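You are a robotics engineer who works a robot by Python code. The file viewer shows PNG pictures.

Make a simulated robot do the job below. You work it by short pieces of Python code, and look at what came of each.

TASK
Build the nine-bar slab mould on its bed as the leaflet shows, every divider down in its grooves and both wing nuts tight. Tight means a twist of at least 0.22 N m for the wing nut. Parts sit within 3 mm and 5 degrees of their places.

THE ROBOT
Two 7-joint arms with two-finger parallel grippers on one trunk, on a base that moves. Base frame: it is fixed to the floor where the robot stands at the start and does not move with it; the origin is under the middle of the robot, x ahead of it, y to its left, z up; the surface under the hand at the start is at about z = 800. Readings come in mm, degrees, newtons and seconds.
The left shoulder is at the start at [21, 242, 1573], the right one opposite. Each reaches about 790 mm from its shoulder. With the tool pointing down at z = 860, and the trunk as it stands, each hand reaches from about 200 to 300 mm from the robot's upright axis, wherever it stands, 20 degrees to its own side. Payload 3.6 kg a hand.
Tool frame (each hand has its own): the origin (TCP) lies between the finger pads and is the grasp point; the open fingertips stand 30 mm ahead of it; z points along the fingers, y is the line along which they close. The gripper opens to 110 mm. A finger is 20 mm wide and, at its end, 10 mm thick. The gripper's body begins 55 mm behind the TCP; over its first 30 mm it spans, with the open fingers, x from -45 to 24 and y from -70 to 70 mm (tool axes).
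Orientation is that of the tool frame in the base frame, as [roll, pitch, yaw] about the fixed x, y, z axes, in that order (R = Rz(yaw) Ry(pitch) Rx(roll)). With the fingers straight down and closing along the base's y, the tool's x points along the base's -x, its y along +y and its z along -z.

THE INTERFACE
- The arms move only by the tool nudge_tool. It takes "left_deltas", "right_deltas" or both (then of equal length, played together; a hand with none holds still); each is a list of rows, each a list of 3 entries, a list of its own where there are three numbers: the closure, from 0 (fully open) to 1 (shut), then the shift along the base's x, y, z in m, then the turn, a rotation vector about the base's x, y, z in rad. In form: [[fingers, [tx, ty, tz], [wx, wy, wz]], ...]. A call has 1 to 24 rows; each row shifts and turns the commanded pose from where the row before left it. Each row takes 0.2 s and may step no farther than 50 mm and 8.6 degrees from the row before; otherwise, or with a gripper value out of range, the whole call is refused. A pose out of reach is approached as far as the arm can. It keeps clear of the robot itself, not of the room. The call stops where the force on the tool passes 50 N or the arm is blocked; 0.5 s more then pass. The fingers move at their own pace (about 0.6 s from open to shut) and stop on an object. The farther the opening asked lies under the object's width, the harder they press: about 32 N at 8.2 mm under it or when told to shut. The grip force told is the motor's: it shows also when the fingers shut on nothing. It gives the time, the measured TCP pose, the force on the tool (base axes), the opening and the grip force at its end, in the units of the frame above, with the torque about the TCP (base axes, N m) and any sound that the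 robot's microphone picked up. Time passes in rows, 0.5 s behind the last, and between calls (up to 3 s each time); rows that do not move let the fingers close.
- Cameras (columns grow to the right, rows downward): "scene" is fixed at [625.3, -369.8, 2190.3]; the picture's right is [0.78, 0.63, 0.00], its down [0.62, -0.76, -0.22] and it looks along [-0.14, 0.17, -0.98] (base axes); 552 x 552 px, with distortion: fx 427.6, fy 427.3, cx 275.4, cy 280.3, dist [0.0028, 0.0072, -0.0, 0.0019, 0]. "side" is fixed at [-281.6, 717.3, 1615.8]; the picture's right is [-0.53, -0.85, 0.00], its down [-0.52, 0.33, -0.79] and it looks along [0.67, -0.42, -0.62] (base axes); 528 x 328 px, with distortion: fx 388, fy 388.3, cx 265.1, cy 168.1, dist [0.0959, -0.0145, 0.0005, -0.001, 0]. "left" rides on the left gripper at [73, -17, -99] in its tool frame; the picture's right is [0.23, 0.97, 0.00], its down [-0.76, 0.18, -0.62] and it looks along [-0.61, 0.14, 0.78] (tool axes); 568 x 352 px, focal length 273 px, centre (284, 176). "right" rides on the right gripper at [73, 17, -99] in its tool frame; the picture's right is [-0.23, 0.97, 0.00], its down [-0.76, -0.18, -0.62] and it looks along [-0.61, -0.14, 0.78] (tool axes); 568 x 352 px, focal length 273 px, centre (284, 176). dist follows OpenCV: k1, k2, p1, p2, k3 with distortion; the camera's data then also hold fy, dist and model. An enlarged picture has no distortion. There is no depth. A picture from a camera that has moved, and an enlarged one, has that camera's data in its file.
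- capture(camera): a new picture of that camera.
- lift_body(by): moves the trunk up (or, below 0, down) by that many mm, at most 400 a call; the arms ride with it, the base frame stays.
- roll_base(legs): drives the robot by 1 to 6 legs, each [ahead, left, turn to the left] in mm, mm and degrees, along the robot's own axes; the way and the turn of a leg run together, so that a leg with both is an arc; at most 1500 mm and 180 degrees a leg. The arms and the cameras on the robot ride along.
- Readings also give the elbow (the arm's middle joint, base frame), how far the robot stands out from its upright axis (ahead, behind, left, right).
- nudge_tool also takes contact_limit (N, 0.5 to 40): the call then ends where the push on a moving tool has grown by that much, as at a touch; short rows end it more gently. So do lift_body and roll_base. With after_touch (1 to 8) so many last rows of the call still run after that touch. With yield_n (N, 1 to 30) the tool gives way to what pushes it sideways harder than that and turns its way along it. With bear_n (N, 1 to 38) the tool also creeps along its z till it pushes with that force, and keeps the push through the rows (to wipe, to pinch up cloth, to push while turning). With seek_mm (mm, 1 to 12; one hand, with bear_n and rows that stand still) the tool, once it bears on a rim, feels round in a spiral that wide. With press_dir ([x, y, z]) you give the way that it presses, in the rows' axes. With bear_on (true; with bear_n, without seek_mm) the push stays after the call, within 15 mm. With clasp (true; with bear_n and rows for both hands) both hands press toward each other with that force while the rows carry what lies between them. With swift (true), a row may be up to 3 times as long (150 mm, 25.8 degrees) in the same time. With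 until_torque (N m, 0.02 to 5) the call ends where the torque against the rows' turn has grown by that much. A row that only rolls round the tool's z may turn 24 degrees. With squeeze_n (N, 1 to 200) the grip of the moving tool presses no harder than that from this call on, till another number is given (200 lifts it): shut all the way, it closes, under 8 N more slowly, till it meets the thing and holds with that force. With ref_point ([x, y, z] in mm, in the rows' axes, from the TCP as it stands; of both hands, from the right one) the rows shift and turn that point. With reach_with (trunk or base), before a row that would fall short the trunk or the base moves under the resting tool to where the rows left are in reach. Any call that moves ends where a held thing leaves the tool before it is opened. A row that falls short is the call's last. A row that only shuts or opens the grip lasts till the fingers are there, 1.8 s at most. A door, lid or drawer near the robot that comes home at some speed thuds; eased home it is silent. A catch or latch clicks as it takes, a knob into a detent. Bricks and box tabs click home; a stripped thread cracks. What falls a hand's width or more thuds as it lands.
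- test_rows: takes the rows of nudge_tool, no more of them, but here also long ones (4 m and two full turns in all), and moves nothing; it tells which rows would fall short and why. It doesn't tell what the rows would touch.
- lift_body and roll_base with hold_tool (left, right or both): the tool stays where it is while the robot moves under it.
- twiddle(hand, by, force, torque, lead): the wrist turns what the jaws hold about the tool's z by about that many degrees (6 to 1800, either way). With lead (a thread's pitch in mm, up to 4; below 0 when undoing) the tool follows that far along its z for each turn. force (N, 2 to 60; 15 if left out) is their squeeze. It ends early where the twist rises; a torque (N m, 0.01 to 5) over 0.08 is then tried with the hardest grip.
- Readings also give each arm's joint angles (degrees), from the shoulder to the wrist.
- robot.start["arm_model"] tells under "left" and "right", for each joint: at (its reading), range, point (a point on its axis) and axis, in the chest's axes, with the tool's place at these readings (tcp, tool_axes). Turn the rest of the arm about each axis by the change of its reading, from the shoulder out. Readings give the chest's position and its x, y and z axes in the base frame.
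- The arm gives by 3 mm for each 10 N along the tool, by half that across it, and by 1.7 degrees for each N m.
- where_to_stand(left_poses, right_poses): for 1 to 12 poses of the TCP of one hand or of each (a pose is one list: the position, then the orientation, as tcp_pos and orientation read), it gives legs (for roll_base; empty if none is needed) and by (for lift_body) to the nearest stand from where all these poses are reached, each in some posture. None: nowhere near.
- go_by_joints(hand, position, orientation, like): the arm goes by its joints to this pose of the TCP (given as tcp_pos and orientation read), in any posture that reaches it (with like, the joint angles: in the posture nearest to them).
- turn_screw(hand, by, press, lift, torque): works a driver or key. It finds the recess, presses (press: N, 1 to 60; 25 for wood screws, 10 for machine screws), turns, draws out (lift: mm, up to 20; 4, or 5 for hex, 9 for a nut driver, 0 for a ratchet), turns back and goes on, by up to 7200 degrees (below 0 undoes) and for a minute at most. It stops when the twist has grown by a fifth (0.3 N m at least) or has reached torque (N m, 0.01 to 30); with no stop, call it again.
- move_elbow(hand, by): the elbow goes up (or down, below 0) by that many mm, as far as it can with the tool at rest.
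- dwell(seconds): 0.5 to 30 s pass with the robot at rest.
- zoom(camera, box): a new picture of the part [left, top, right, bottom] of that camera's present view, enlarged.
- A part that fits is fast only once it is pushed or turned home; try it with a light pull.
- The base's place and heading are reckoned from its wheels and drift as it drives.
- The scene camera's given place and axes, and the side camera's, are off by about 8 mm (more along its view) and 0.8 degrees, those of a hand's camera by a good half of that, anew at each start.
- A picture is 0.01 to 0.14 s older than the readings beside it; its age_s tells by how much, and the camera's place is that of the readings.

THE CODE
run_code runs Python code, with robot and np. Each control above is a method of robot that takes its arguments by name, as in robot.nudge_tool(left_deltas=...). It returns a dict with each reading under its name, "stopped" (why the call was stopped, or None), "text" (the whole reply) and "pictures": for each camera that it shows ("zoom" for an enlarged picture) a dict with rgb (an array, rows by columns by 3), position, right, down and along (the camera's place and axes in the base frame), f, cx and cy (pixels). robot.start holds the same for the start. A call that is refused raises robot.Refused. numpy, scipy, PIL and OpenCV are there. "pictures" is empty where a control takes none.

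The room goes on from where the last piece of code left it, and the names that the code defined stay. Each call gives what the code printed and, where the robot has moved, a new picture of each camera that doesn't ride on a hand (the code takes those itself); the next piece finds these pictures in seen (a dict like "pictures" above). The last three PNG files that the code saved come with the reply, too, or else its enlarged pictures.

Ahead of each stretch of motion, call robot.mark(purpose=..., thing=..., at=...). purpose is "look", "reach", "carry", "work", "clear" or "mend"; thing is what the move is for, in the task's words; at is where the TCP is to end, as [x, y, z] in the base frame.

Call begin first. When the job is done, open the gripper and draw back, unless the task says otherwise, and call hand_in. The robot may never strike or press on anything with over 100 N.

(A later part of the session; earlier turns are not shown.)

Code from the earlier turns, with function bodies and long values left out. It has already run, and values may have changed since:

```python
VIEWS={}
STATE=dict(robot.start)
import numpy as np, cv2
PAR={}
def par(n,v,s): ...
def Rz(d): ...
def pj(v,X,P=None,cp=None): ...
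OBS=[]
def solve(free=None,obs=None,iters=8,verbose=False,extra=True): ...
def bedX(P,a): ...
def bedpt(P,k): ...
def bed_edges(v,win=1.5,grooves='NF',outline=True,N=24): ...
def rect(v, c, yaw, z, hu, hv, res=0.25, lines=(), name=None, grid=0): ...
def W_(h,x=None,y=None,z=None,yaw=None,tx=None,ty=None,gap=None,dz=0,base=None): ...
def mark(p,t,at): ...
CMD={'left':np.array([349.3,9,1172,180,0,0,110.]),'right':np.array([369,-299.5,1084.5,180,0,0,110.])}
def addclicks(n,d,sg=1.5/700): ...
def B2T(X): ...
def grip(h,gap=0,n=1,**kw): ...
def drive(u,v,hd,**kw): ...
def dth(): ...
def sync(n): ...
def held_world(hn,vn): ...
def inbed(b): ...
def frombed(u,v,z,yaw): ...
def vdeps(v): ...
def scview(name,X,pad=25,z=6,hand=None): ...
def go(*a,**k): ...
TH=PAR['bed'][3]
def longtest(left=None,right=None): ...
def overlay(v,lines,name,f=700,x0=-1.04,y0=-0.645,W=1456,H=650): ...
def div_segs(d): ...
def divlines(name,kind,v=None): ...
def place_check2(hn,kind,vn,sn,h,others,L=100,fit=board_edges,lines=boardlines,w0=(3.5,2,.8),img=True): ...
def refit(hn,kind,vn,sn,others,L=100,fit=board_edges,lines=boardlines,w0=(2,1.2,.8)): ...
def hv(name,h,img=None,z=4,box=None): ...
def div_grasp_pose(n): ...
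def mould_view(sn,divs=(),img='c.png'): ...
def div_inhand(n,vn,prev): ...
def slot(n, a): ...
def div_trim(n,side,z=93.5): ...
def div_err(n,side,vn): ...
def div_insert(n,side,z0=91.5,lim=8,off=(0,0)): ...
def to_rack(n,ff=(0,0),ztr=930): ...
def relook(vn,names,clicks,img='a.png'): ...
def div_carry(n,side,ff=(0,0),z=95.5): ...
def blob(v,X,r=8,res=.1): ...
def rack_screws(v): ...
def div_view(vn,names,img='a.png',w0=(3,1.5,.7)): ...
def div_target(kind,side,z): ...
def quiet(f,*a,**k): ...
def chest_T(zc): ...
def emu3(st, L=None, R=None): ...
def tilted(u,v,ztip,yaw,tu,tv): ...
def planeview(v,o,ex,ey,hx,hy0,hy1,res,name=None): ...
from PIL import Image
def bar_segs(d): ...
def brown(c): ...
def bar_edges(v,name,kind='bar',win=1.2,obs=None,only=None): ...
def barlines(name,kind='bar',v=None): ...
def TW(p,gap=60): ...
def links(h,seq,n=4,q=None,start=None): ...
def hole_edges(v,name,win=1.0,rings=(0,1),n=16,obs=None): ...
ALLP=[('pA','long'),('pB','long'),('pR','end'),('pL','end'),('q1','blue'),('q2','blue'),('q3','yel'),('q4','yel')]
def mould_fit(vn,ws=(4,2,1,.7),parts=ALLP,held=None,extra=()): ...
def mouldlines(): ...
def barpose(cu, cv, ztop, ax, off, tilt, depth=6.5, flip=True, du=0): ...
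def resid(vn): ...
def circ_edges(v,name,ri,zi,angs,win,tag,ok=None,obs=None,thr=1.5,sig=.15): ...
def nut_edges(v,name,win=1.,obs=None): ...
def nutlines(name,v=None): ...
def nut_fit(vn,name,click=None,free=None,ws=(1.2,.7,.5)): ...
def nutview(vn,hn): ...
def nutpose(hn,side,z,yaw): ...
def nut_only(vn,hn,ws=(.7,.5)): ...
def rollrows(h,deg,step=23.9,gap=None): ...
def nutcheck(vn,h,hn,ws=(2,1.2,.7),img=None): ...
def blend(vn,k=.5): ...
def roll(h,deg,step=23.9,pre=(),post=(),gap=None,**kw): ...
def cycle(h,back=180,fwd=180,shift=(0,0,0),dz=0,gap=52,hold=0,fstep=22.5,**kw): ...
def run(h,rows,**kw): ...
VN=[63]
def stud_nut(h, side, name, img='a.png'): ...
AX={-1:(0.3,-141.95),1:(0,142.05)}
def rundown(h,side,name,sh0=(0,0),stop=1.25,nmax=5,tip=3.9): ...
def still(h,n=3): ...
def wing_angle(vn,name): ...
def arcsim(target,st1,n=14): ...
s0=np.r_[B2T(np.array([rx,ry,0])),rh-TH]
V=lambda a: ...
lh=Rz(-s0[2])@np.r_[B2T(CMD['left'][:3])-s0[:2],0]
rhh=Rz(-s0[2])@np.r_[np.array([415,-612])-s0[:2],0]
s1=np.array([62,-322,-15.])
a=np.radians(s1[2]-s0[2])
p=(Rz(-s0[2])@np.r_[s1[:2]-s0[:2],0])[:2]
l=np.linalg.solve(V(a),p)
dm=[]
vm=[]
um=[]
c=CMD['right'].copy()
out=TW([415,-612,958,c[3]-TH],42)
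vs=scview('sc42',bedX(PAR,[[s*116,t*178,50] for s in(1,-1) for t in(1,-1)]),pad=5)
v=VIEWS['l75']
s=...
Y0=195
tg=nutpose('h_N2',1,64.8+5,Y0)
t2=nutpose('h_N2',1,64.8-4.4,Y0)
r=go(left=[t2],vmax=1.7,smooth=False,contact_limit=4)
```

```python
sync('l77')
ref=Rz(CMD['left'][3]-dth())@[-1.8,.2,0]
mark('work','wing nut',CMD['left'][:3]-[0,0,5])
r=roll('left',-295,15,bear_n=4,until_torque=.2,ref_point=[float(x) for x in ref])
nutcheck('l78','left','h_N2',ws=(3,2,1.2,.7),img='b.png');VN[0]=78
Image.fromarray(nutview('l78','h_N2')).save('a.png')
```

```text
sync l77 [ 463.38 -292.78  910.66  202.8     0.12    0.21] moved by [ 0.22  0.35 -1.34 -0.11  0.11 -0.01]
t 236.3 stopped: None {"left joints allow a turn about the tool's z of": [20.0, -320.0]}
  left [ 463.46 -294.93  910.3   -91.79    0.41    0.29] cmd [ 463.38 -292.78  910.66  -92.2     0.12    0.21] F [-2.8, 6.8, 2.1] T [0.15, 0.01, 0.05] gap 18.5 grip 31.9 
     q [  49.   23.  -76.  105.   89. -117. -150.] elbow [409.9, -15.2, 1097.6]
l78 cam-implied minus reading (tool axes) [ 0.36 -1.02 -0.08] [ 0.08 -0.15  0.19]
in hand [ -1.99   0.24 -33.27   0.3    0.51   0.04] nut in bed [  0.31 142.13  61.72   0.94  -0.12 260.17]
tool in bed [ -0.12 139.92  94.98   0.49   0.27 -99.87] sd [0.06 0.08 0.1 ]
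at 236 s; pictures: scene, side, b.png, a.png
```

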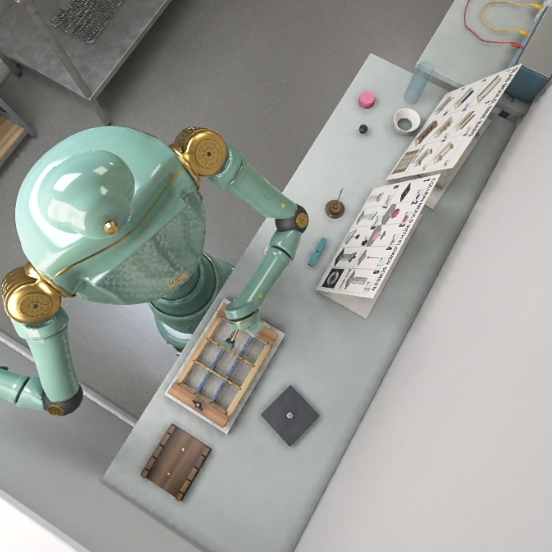

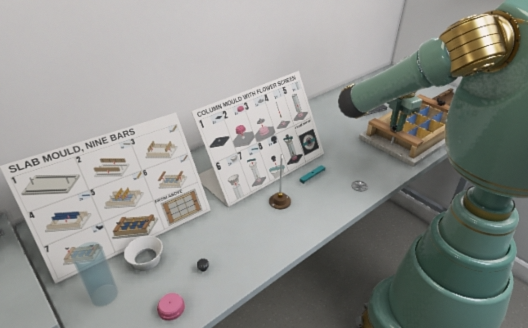

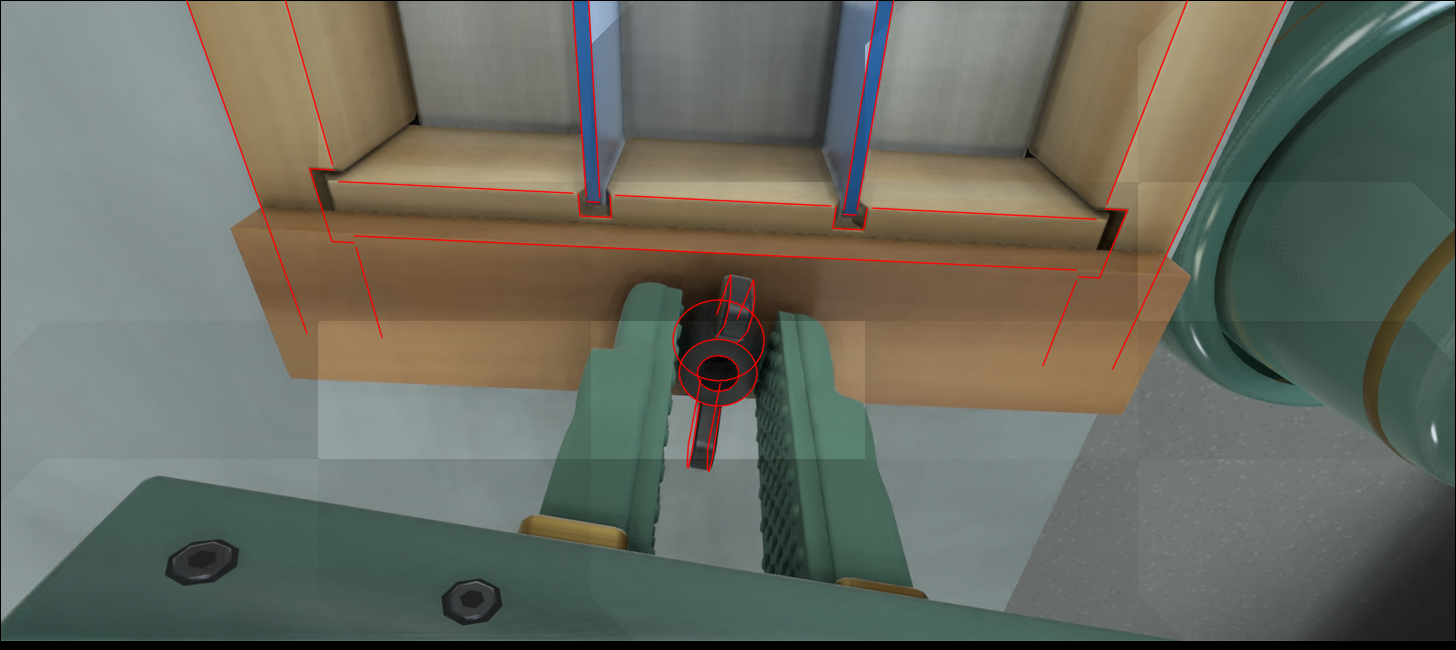

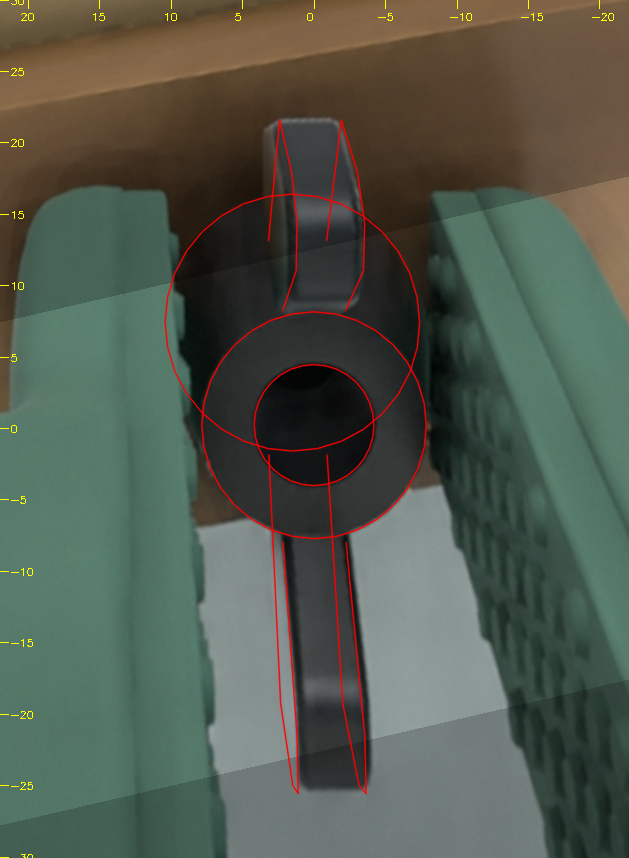

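```python
sync('l78');AX[1]=(0.15,142.1)
par('sN2',held_world('h_N2','l78'),[1]*6)
r=cycle('left',shift=(0,2.9,.7),until_torque=.25)
vn,tb,nb=stud_nut('left',1,'sN2')
assert 60.6<nb[2]<61.45 and not r['stopped']
F=np.array(r['left_force']);Fb=Rz(dth()-TH)@F
r=rundown('left',1,'sN2',sh0=np.clip(Fb[:2]*.06,-.8,.8),stop=1.4,nmax=5)
```

```text
sync l78 [ 465.17 -294.44  909.94  -91.93    0.45    0.33] moved by [ 1.79 -1.66 -0.72  0.27  0.33  0.12]
t 241.7 stopped: None {"left joints allow a turn about the tool's z of": [20.0, -320.0]}
  left [ 464.96 -293.23  911.2   -91.69    0.51    0.29] cmd [ 464.77 -291.57  910.64  -91.93    0.45    0.33] F [-0.7, 2.5, 1.1] T [0.03, 0.0, 0.02] gap 18.5 grip 31.8 
     q [  49.   23.  -76.  106.   89. -117. -150.] elbow [403.8, -12.0, 1095.1]
l79 cam-implied minus reading (tool axes) [-0.54  0.15  2.06] [ 0.01  0.23 -0.02]
l79 tool [  0.27 142.17  94.35   0.41   0.32 -99.67] nut [  0.24 142.03  61.06] [54, 12, 11] gap to bar 4.06 tips over nut base 3.3
t 246.8 stopped: None {"left joints allow a turn about the tool's z of": [20.0, -320.0]}
  left [ 464.06 -292.13  909.1   -92.3     0.21    0.19] cmd [ 464.72 -291.42  910.24  -91.93    0.45    0.33] F [-2.3, 2.7, -0.7] T [0.06, 0.0, 0.06] gap 18.5 grip 31.8 
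     q [  48.   23.  -76.  106.   88. -116. -151.] elbow [408.7, -10.9, 1095.7]
l80 cam-implied minus reading (tool axes) [ 2.69 -0.27  0.2 ] [ 0.1   0.08 -0.16]
l80 tool [   0.13  141.49   93.45    0.17    0.23 -100.14] nut [  0.29 142.04  60.47] [47, 10, 10] gap to bar 3.47 tips over nut base 3.0
next shift [-0.1   0.15 -0.27]
t 252.9 stopped: None {"left joints allow a turn about the tool's z of": [20.0, -320.0]}
  left [ 464.16 -292.93  909.3   -91.9     0.21    0.29] cmd [ 464.61 -291.28  909.97  -91.93    0.45    0.33] F [-3.4, 2.3, 0.4] T [0.1, -0.1, 0.01] gap 18.4 grip 32.3 
     q [  49.   24.  -77.  106.   88. -115. -151.] elbow [409.3, -10.7, 1099.7]
l81 cam-implied minus reading (tool axes) [-0.61 -0.23  1.12] [0.06 0.12 0.11]
l81 tool [  0.22 141.99  92.72   0.18   0.32 -99.99] nut [  0.23 142.04  59.78] [45, 11, 8] gap to bar 2.78 tips over nut base 2.9
next shift [-0.15  0.14 -0.09]
t 258.8 stopped: None {"left joints allow a turn about the tool's z of": [20.0, -320.0]}
  left [ 465.16 -293.73  909.7   -91.8    -0.3     0.11] cmd [ 464.44 -291.17  909.88  -91.93    0.45    0.33] F [0.9, -0.8, 0.2] T [-0.04, -0.05, 0.01] gap 18.4 grip 32.5 
     q [  50.   24.  -77.  106.   88. -114. -151.] elbow [409.6, -10.6, 1098.9]
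l82 cam-implied minus reading (tool axes) [0.49 0.2  1.05] [-0.11  0.02  0.2 ]
l82 tool [  0.14 141.13  93.77  -0.3    0.38 -99.91] nut [  0.25 142.03  59.32] [42, 17, 7] gap to bar 2.32 tips over nut base 4.5
next shift [ 0.04 -0.05 -0.87]
t 263.9 stopped: None {"left joints allow a turn about the tool's z of": [20.0, -320.0]}
  left [ 463.26 -292.53  908.9   -92.4    -0.09    0.2 ] cmd [ 464.48 -291.21  909.01  -91.93    0.45    0.33] F [-0.5, -2.6, -0.4] T [-0.05, -0.04, 0.03] gap 18.8 grip 32.0 
     q [  50.   24.  -78.  106.   88. -114. -151.] elbow [411.5, -8.3, 1100.0]
l83 cam-implied minus reading (tool axes) [ 2.36 -2.24  1.9 ] [ 0.01  0.02 -0.  ]
l83 tool [   0.18  141.55   92.39   -0.09    0.35 -100.4 ] nut [  0.28 142.03  58.62] [39, 18, 7] gap to bar 1.62 tips over nut base 3.8
next shift [-0.04 -0.13 -0.62]
t 268.9 stopped: None {"left joints allow a turn about the tool's z of": [20.0, -320.0]}
  left [ 465.06 -294.03  908.5   -92.      0.21    0.29] cmd [ 464.46 -291.34  908.39  -91.93    0.45    0.33] F [-3.1, 2.8, -0.7] T [0.11, -0.12, 0.02] gap 18.8 grip 31.8 
     q [  49.   24.  -77.  105.   88. -115. -151.] elbow [409.7, -12.6, 1098.8]
l84 cam-implied minus reading (tool axes) [-1.06 -1.19  2.06] [-0.02  0.01  0.08]
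l84 tool [   0.2   141.91   91.48    0.24    0.34 -100.05] nut [  0.2  142.05  57.95] [38, 22, 3] gap to bar 0.95 tips over nut base 3.5
at 269 s; pictures: scene, side, a.png
```

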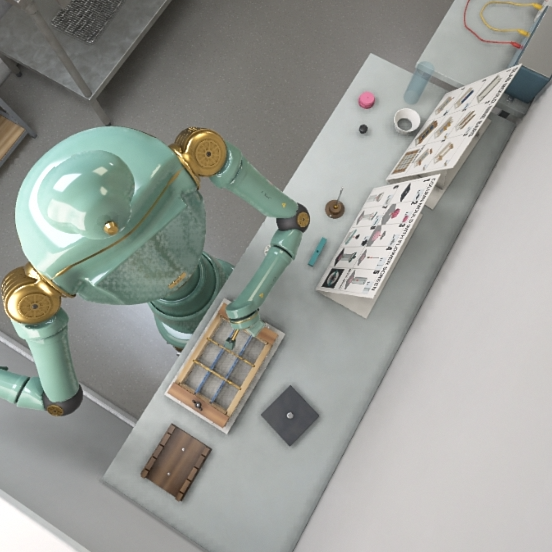

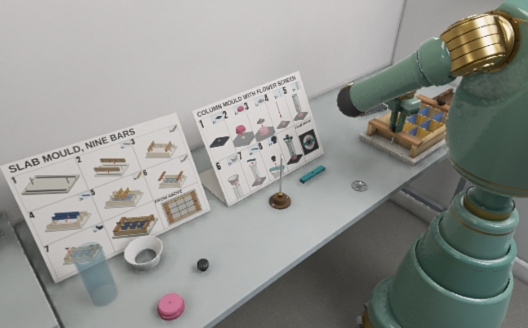

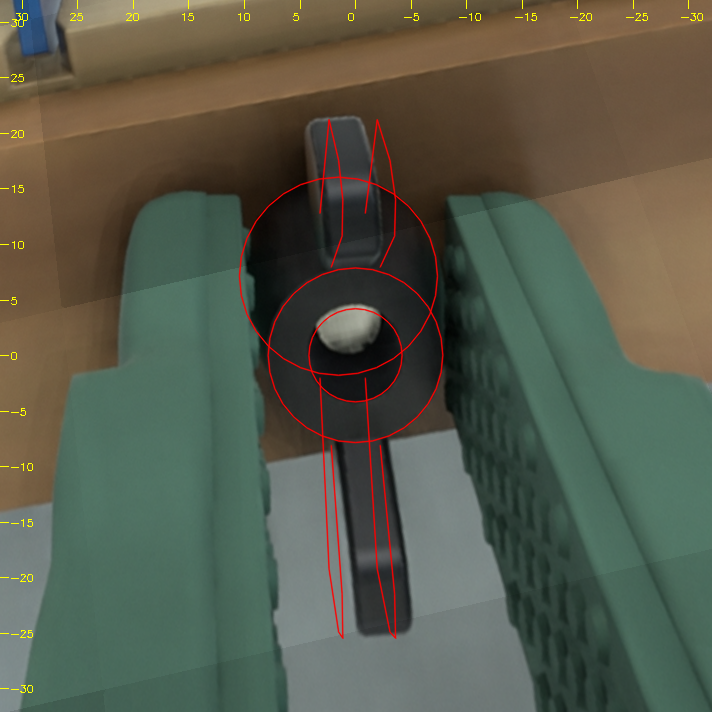

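```python
r=cycle('left',back=155,fwd=0,shift=(-.1,.1,0))
r=run('left',rollrows('left',-60,12.01,0)+rollrows('left',-57,3.01,0),until_torque=.45)
print(r['stopped'])
stud_nut('left',1,'sN2',None);vn='l%d'%VN[0]
rect(VIEWS[vn],PAR['sN2'],TH,PAR['sN2'][2]+20,32,32,.1,(),'a.png',5)
overlay(VIEWS[vn],mouldlines(),'c.png')
```

```text
t 272.1 stopped: None {"left joints allow a turn about the tool's z of": [170.0, -170.0]}
  left [ 463.36 -292.73  909.     63.     -0.05   -0.31] cmd [ 464.35 -291.25  908.39   63.07    0.45    0.33] F [-0.2, 1.0, 1.0] T [0.02, 0.06, 0.03] gap 17.3 grip 32.7 
     q [  47.   23.  -75.  106.   87. -117.    5.] elbow [401.7, -13.3, 1089.3]
t 278.4 stopped: stopped in row 20 (left hand): the torque grew by the amount asked; the commanded pose is now the measured one {"left joints allow a turn about the tool's z of": [70.0, -270.0], 'stopped in row 20 (left hand)': 'the torque grew by the amount asked; the commanded pose is now the measured one'}
  left [ 463.66 -292.63  909.    -37.2     0.04    0.22] cmd [ 463.66 -292.63  909.    -37.2     0.04    0.22] F [-1.0, 1.0, 0.1] T [0.07, 0.04, -0.07] gap 17.3 grip 31.3 
     q [  49.   24.  -77.  106.   88. -115.  -96.] elbow [405.6, -10.0, 1097.5]
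stopped in row 20 (left hand): the torque grew by the amount asked; the commanded pose is now the measured one
l85 cam-implied minus reading (tool axes) [0.92 0.12 0.8 ] [0.02 0.14 0.08]
l85 tool [  0.9  141.86  92.54   0.04   0.24 -45.32] nut [  0.28 142.3   57.29] [17, 5, 12] gap to bar 0.29 tips over nut base 5.2
at 278 s; pictures: scene, side, a.png, c.png
```

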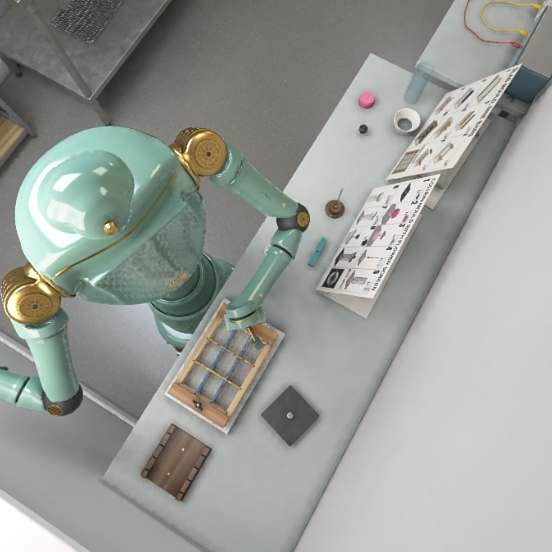

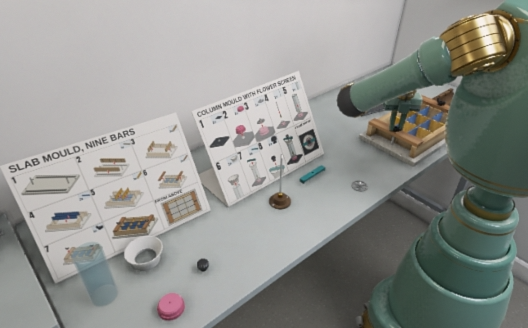

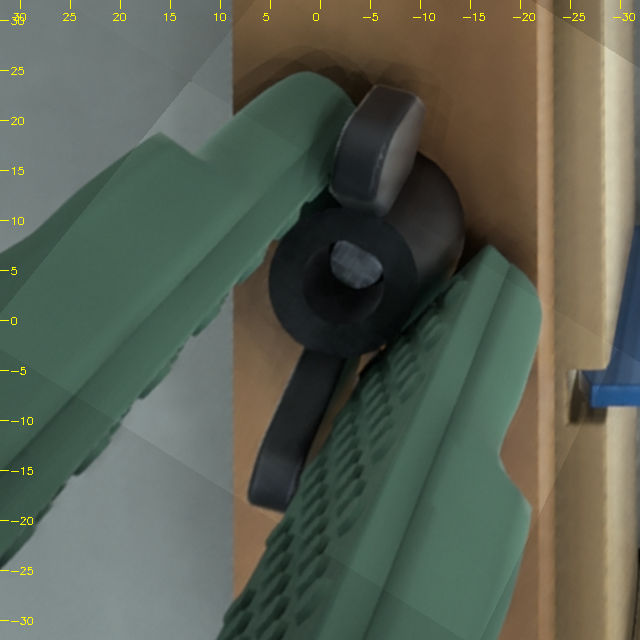

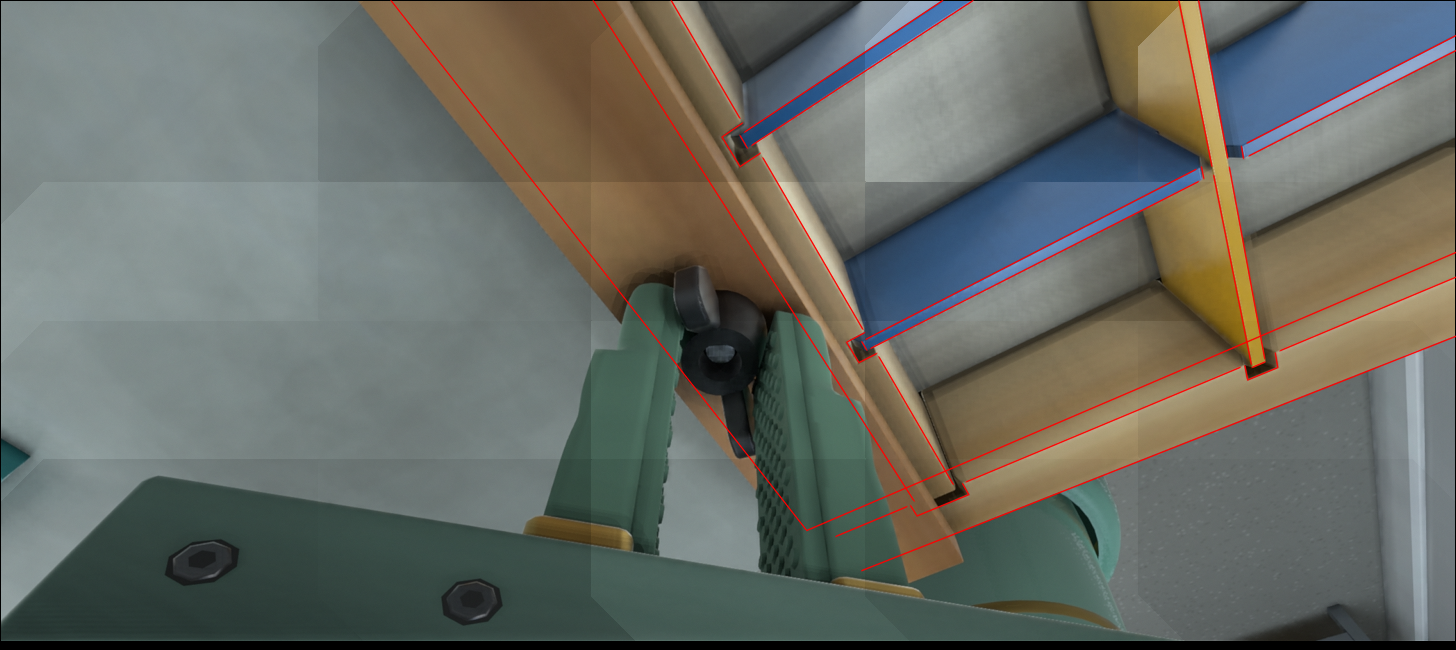

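```python
r=run('left',rollrows('left',-2.2,2.3,0));print(r['left_torque'])
stud_nut('left',1,'sN2',None)
Image.fromarray(np.hstack([rect(VIEWS[n],PAR['sN2'],TH,PAR['sN2'][2]+20,32,32,.1,(),None,5) for n in('l85','l86')])).save('b.png')
```

```text
t 278.9 stopped: None {"left joints allow a turn about the tool's z of": [70.0, -270.0]}
  left [ 463.66 -292.63  909.    -38.2     0.06    0.08] cmd [ 463.66 -292.63  909.    -39.4     0.04    0.22] F [-1.0, 0.2, 1.8] T [-0.01, 0.0, 0.53] gap 17.3 grip 31.8 
     q [  49.   24.  -77.  106.   88. -115.  -97.] elbow [404.8, -13.4, 1101.2]
[-0.01, 0.0, 0.53]
l86 cam-implied minus reading (tool axes) [ 1.34 -0.05 -1.24] [-0.04  0.    0.07]
l86 tool [  0.91 141.82  92.61   0.08   0.2  -46.21] nut [  0.3  142.32  57.31] [23, 3, 12] gap to bar 0.31 tips over nut base 5.3
at 279 s; pictures: scene, side, b.png
```

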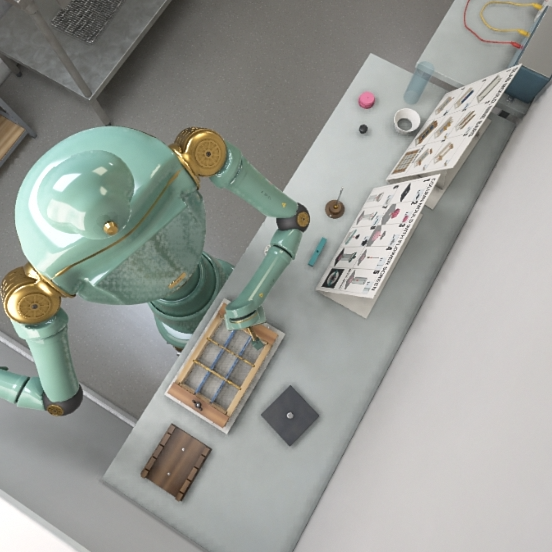

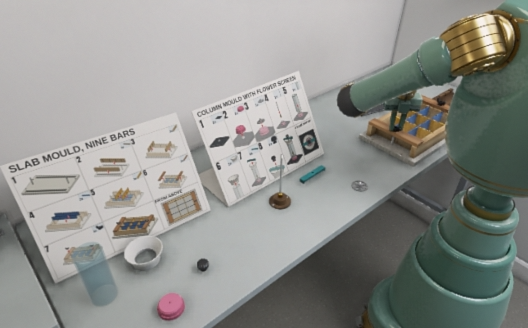

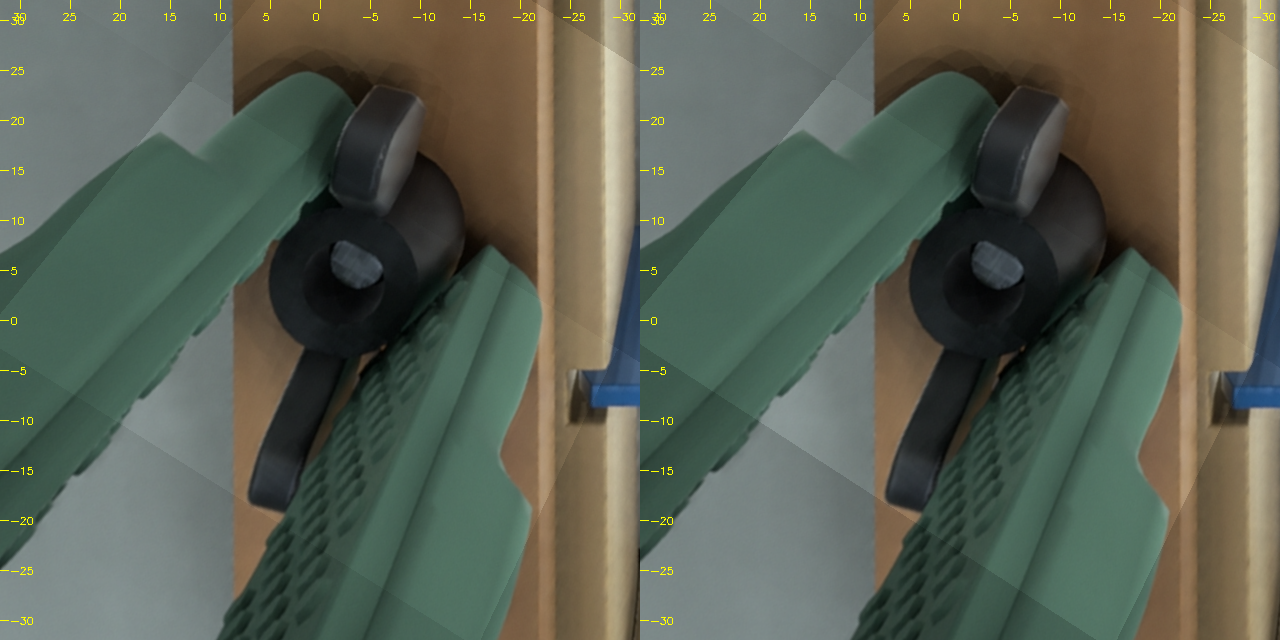

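```python
sync('l86')
c=CMD['left'].copy();out=TW([430,-195,975,c[3]-TH+10],70)
mark('clear','wing nut',out[:3])
grip('left',44)
r=go(left=[W_('left',z=945),out])
vs=scview('sc43',bedX(PAR,[[s*116,t*178,50] for s in(1,-1) for t in(1,-1)]),pad=5)
rect(vs,PAR['bed'],PAR['bed'][3],PAR['bed'][2]+57,120,185,.28,(),'a.png',20)
b=PAR['bed']
for n,side in(('fB1',-1),('fB2',1)):
    par(n,frombed(0,side*142.05,57,0),[2,2,1e-6,1e-6,1e-6,2])
    for w in(2,1,.7):
        OBS[:]=[o for o in OBS if not o['tag'].startswith(n+':')]
        bar_edges(vs,n,'bar',w);solve(free=[n],iters=3)
    print(n,inbed(PAR[n]))
before={n:inbed(PAR[n]) for n,k in ALLP}
mould_view('sc44',[('q1','blue'),('q2','blue'),('q3','yel'),('q4','yel')],img='c.png')
p=robot.zoom(camera='side',box=[350,80,470,175])['pictures']['zoom']
Image.fromarray(p['rgb']).resize((p['rgb'].shape[1]*2,p['rgb'].shape[0]*2),Image.LANCZOS).save('c.png')
hv('l87','left','b.png');
```

```text
sync l86 [ 465.92 -292.42  907.58  -38.26    0.05    0.21] moved by [ 2.26  0.21 -1.42  1.13  0.01 -0.01]
t 279.4 stopped: None {"left joints allow a turn about the tool's z of": [70.0, -270.0]}
  left [ 462.96 -294.43  907.9   -39.2     0.      0.  ] cmd [ 465.92 -292.42  907.58  -38.26    0.05    0.21] F [-0.8, -0.1, 0.1] T [-0.01, -0.01, 0.02] gap 43.6 grip 0.2 
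     q [  49.   24.  -77.  106.   88. -115.  -98.] elbow [404.8, -13.4, 1101.2]
t 281.5 stopped: None {"left joints allow a turn about the tool's z of": [80.0, -260.0]}
  left [ 452.55 -133.83  977.7   -29.     -0.1    -0.17] cmd [ 452.82 -133.71  975.    -28.26    0.      0.  ] F [0.0, 0.6, -0.8] T [0.02, 0.02, 0.02] gap 70.0 grip 0.1 
     q [  50.   56.  -69.  130.   98. -112.  -96.] elbow [362.2, 140.1, 1169.2]
fB1 [  -0.28 -142.87   57.      0.      0.     -0.25]
fB2 [  0.55 141.89  57.     0.     0.     0.22]
pA [-90.47  -0.93  45.     0.     0.    89.97]
pB [ 90.62   0.19  45.     0.     0.   -90.  ]
pR [   0.8  -123.55   45.      0.      0.    180.4 ]
pL [  0.5  122.29  45.     0.     0.     0.34]
q1 [ 28.35  -0.34  45.     0.     0.   -90.02]
q2 [-26.92  -0.69  45.     0.     0.   -90.1 ]
q3 [ 0.53 39.51 45.    0.    0.    0.29]
q4 [  0.86 -40.13  45.     0.     0.     0.36]
l87 cam-implied minus reading (tool axes) [0.94 0.35 0.71] [-0.19  0.01 -0.02]
at 281 s; pictures: scene, side, a.png, c.png, b.png
```

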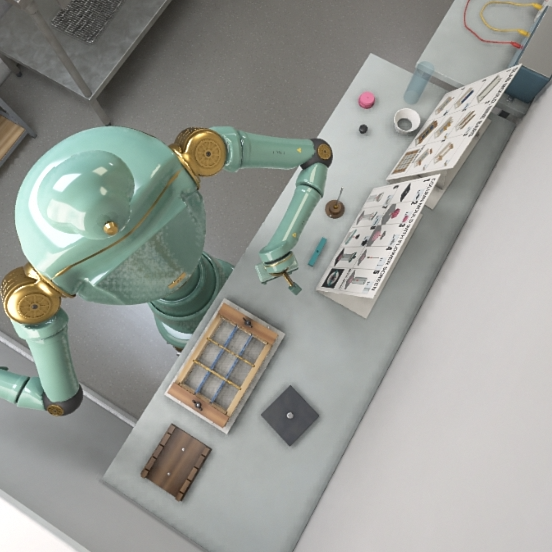

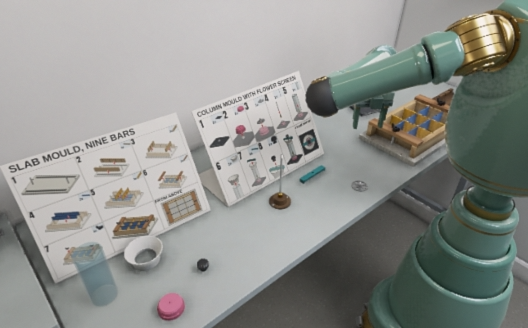

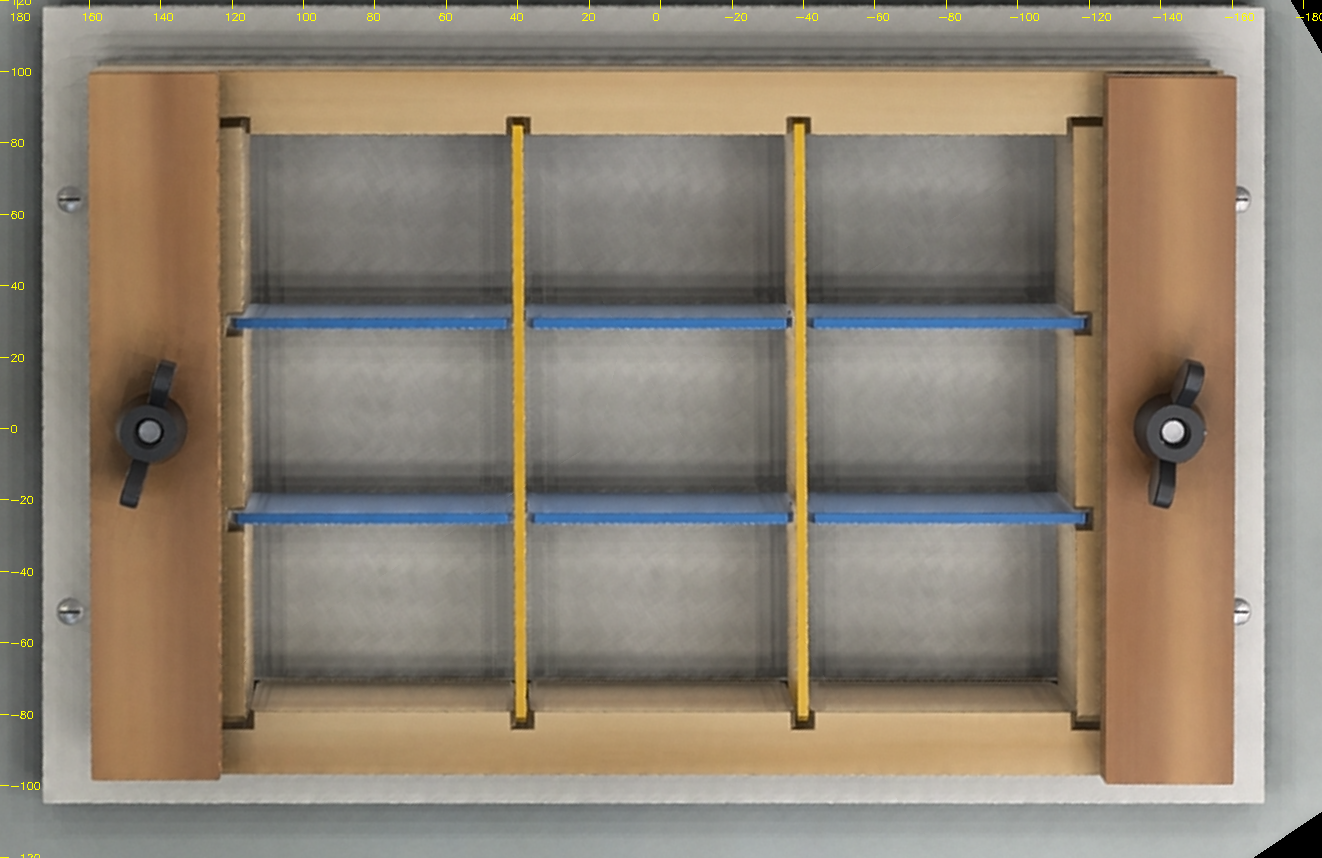

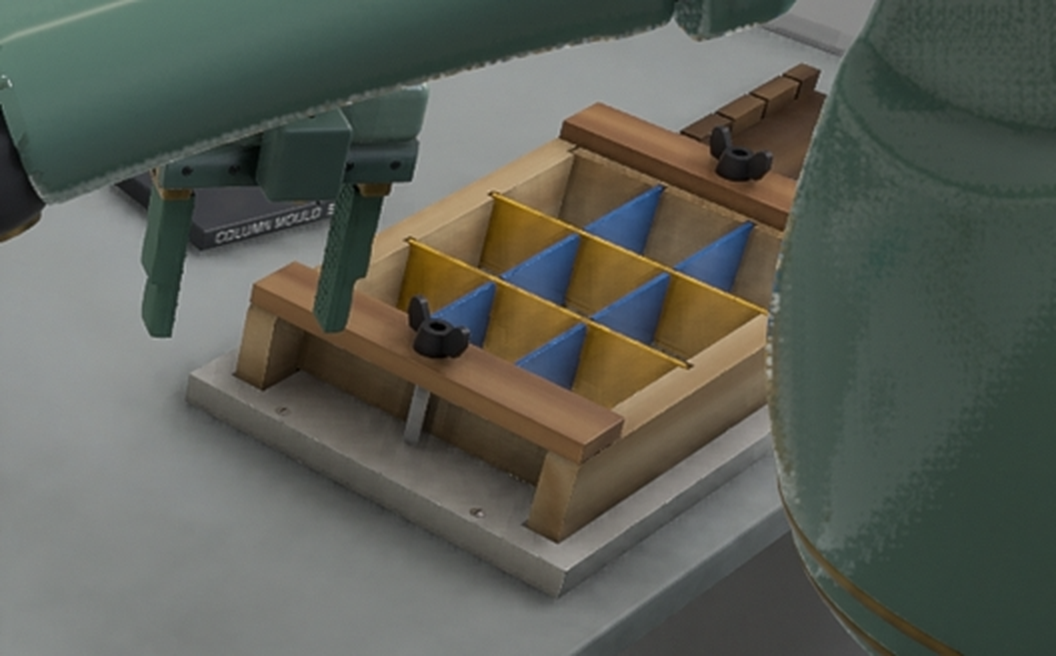

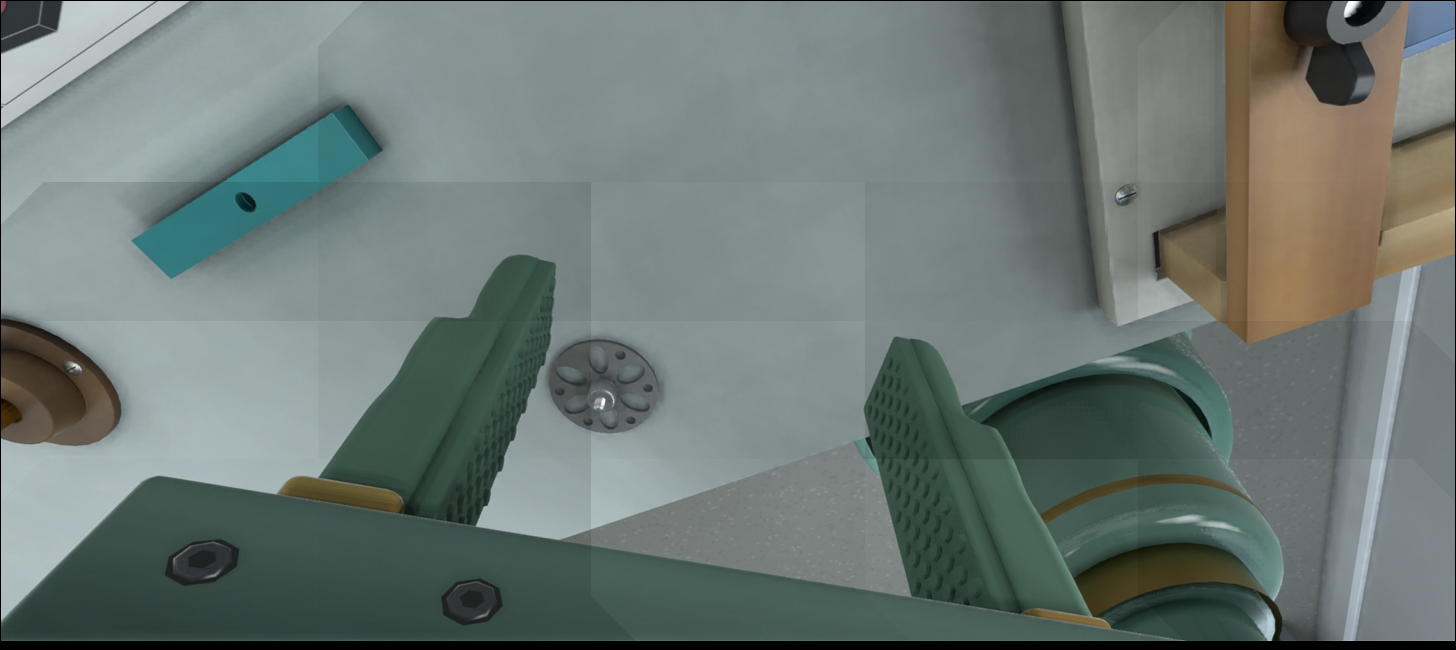

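```python
ims=[]
for c in('scene','side'):
    a0=robot.start['pictures'][c]['rgb'];a1=robot.capture(camera=c)['pictures'][c]['rgb']
    ims.append(np.hstack([a0,a1]))
Image.fromarray(ims[0]).resize((1546,773),Image.LANCZOS).save('a.png');Image.fromarray(ims[1]).resize((1584,492),Image.LANCZOS).save('b.png')
print(STATE['left_finger_gap'],STATE['right_finger_gap'])
```

```text
70.0 41.5
at 281 s; pictures: a.png, b.png
```

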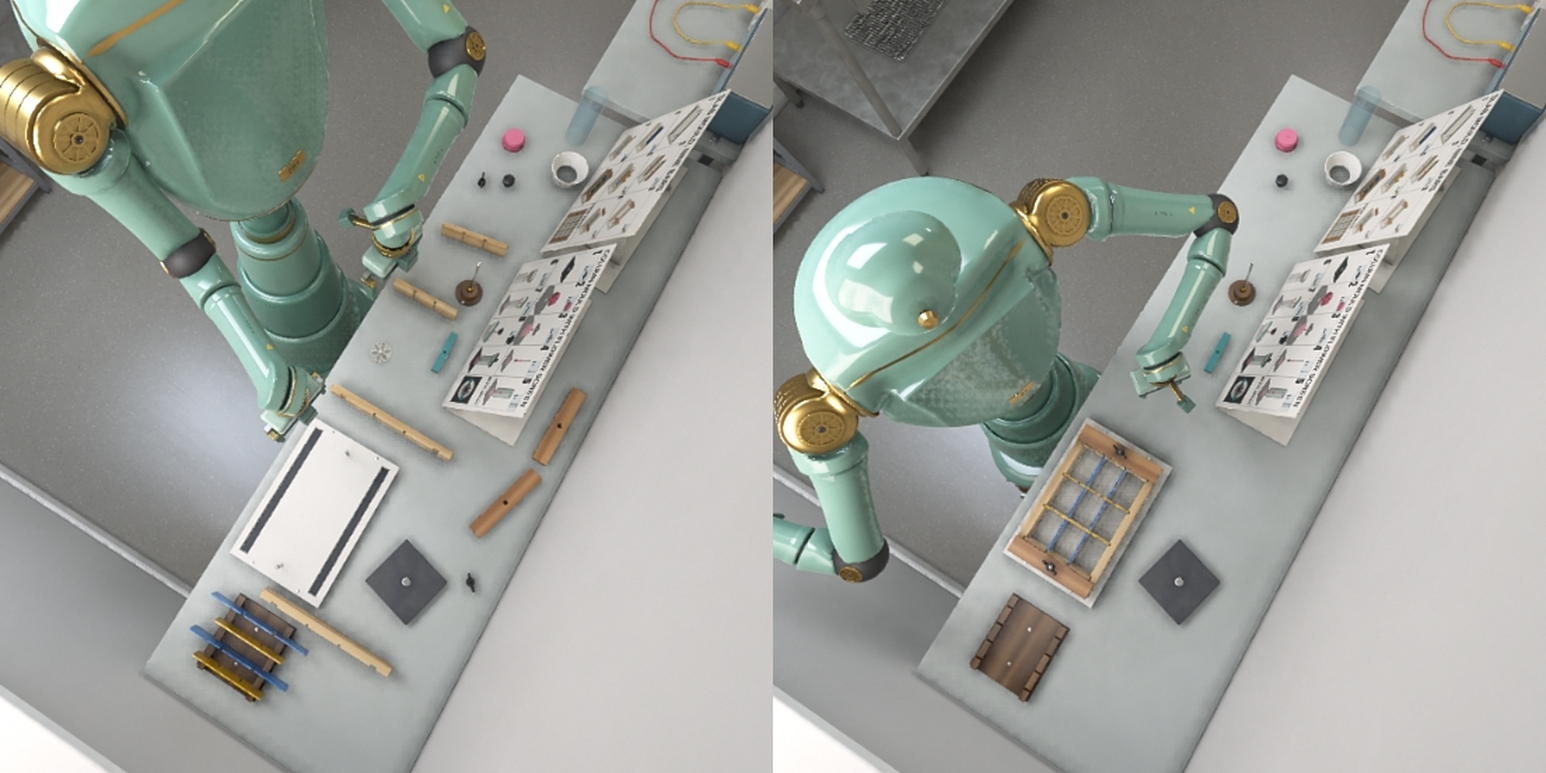

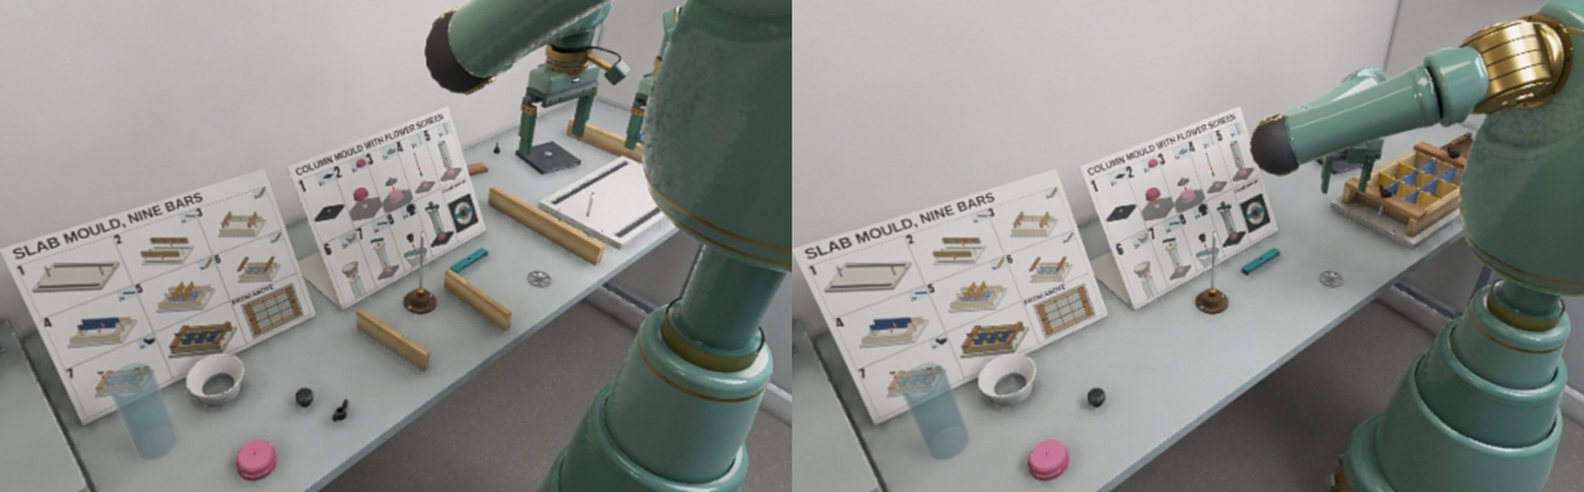

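Request:
hand_in()

```text
Handed in.
```

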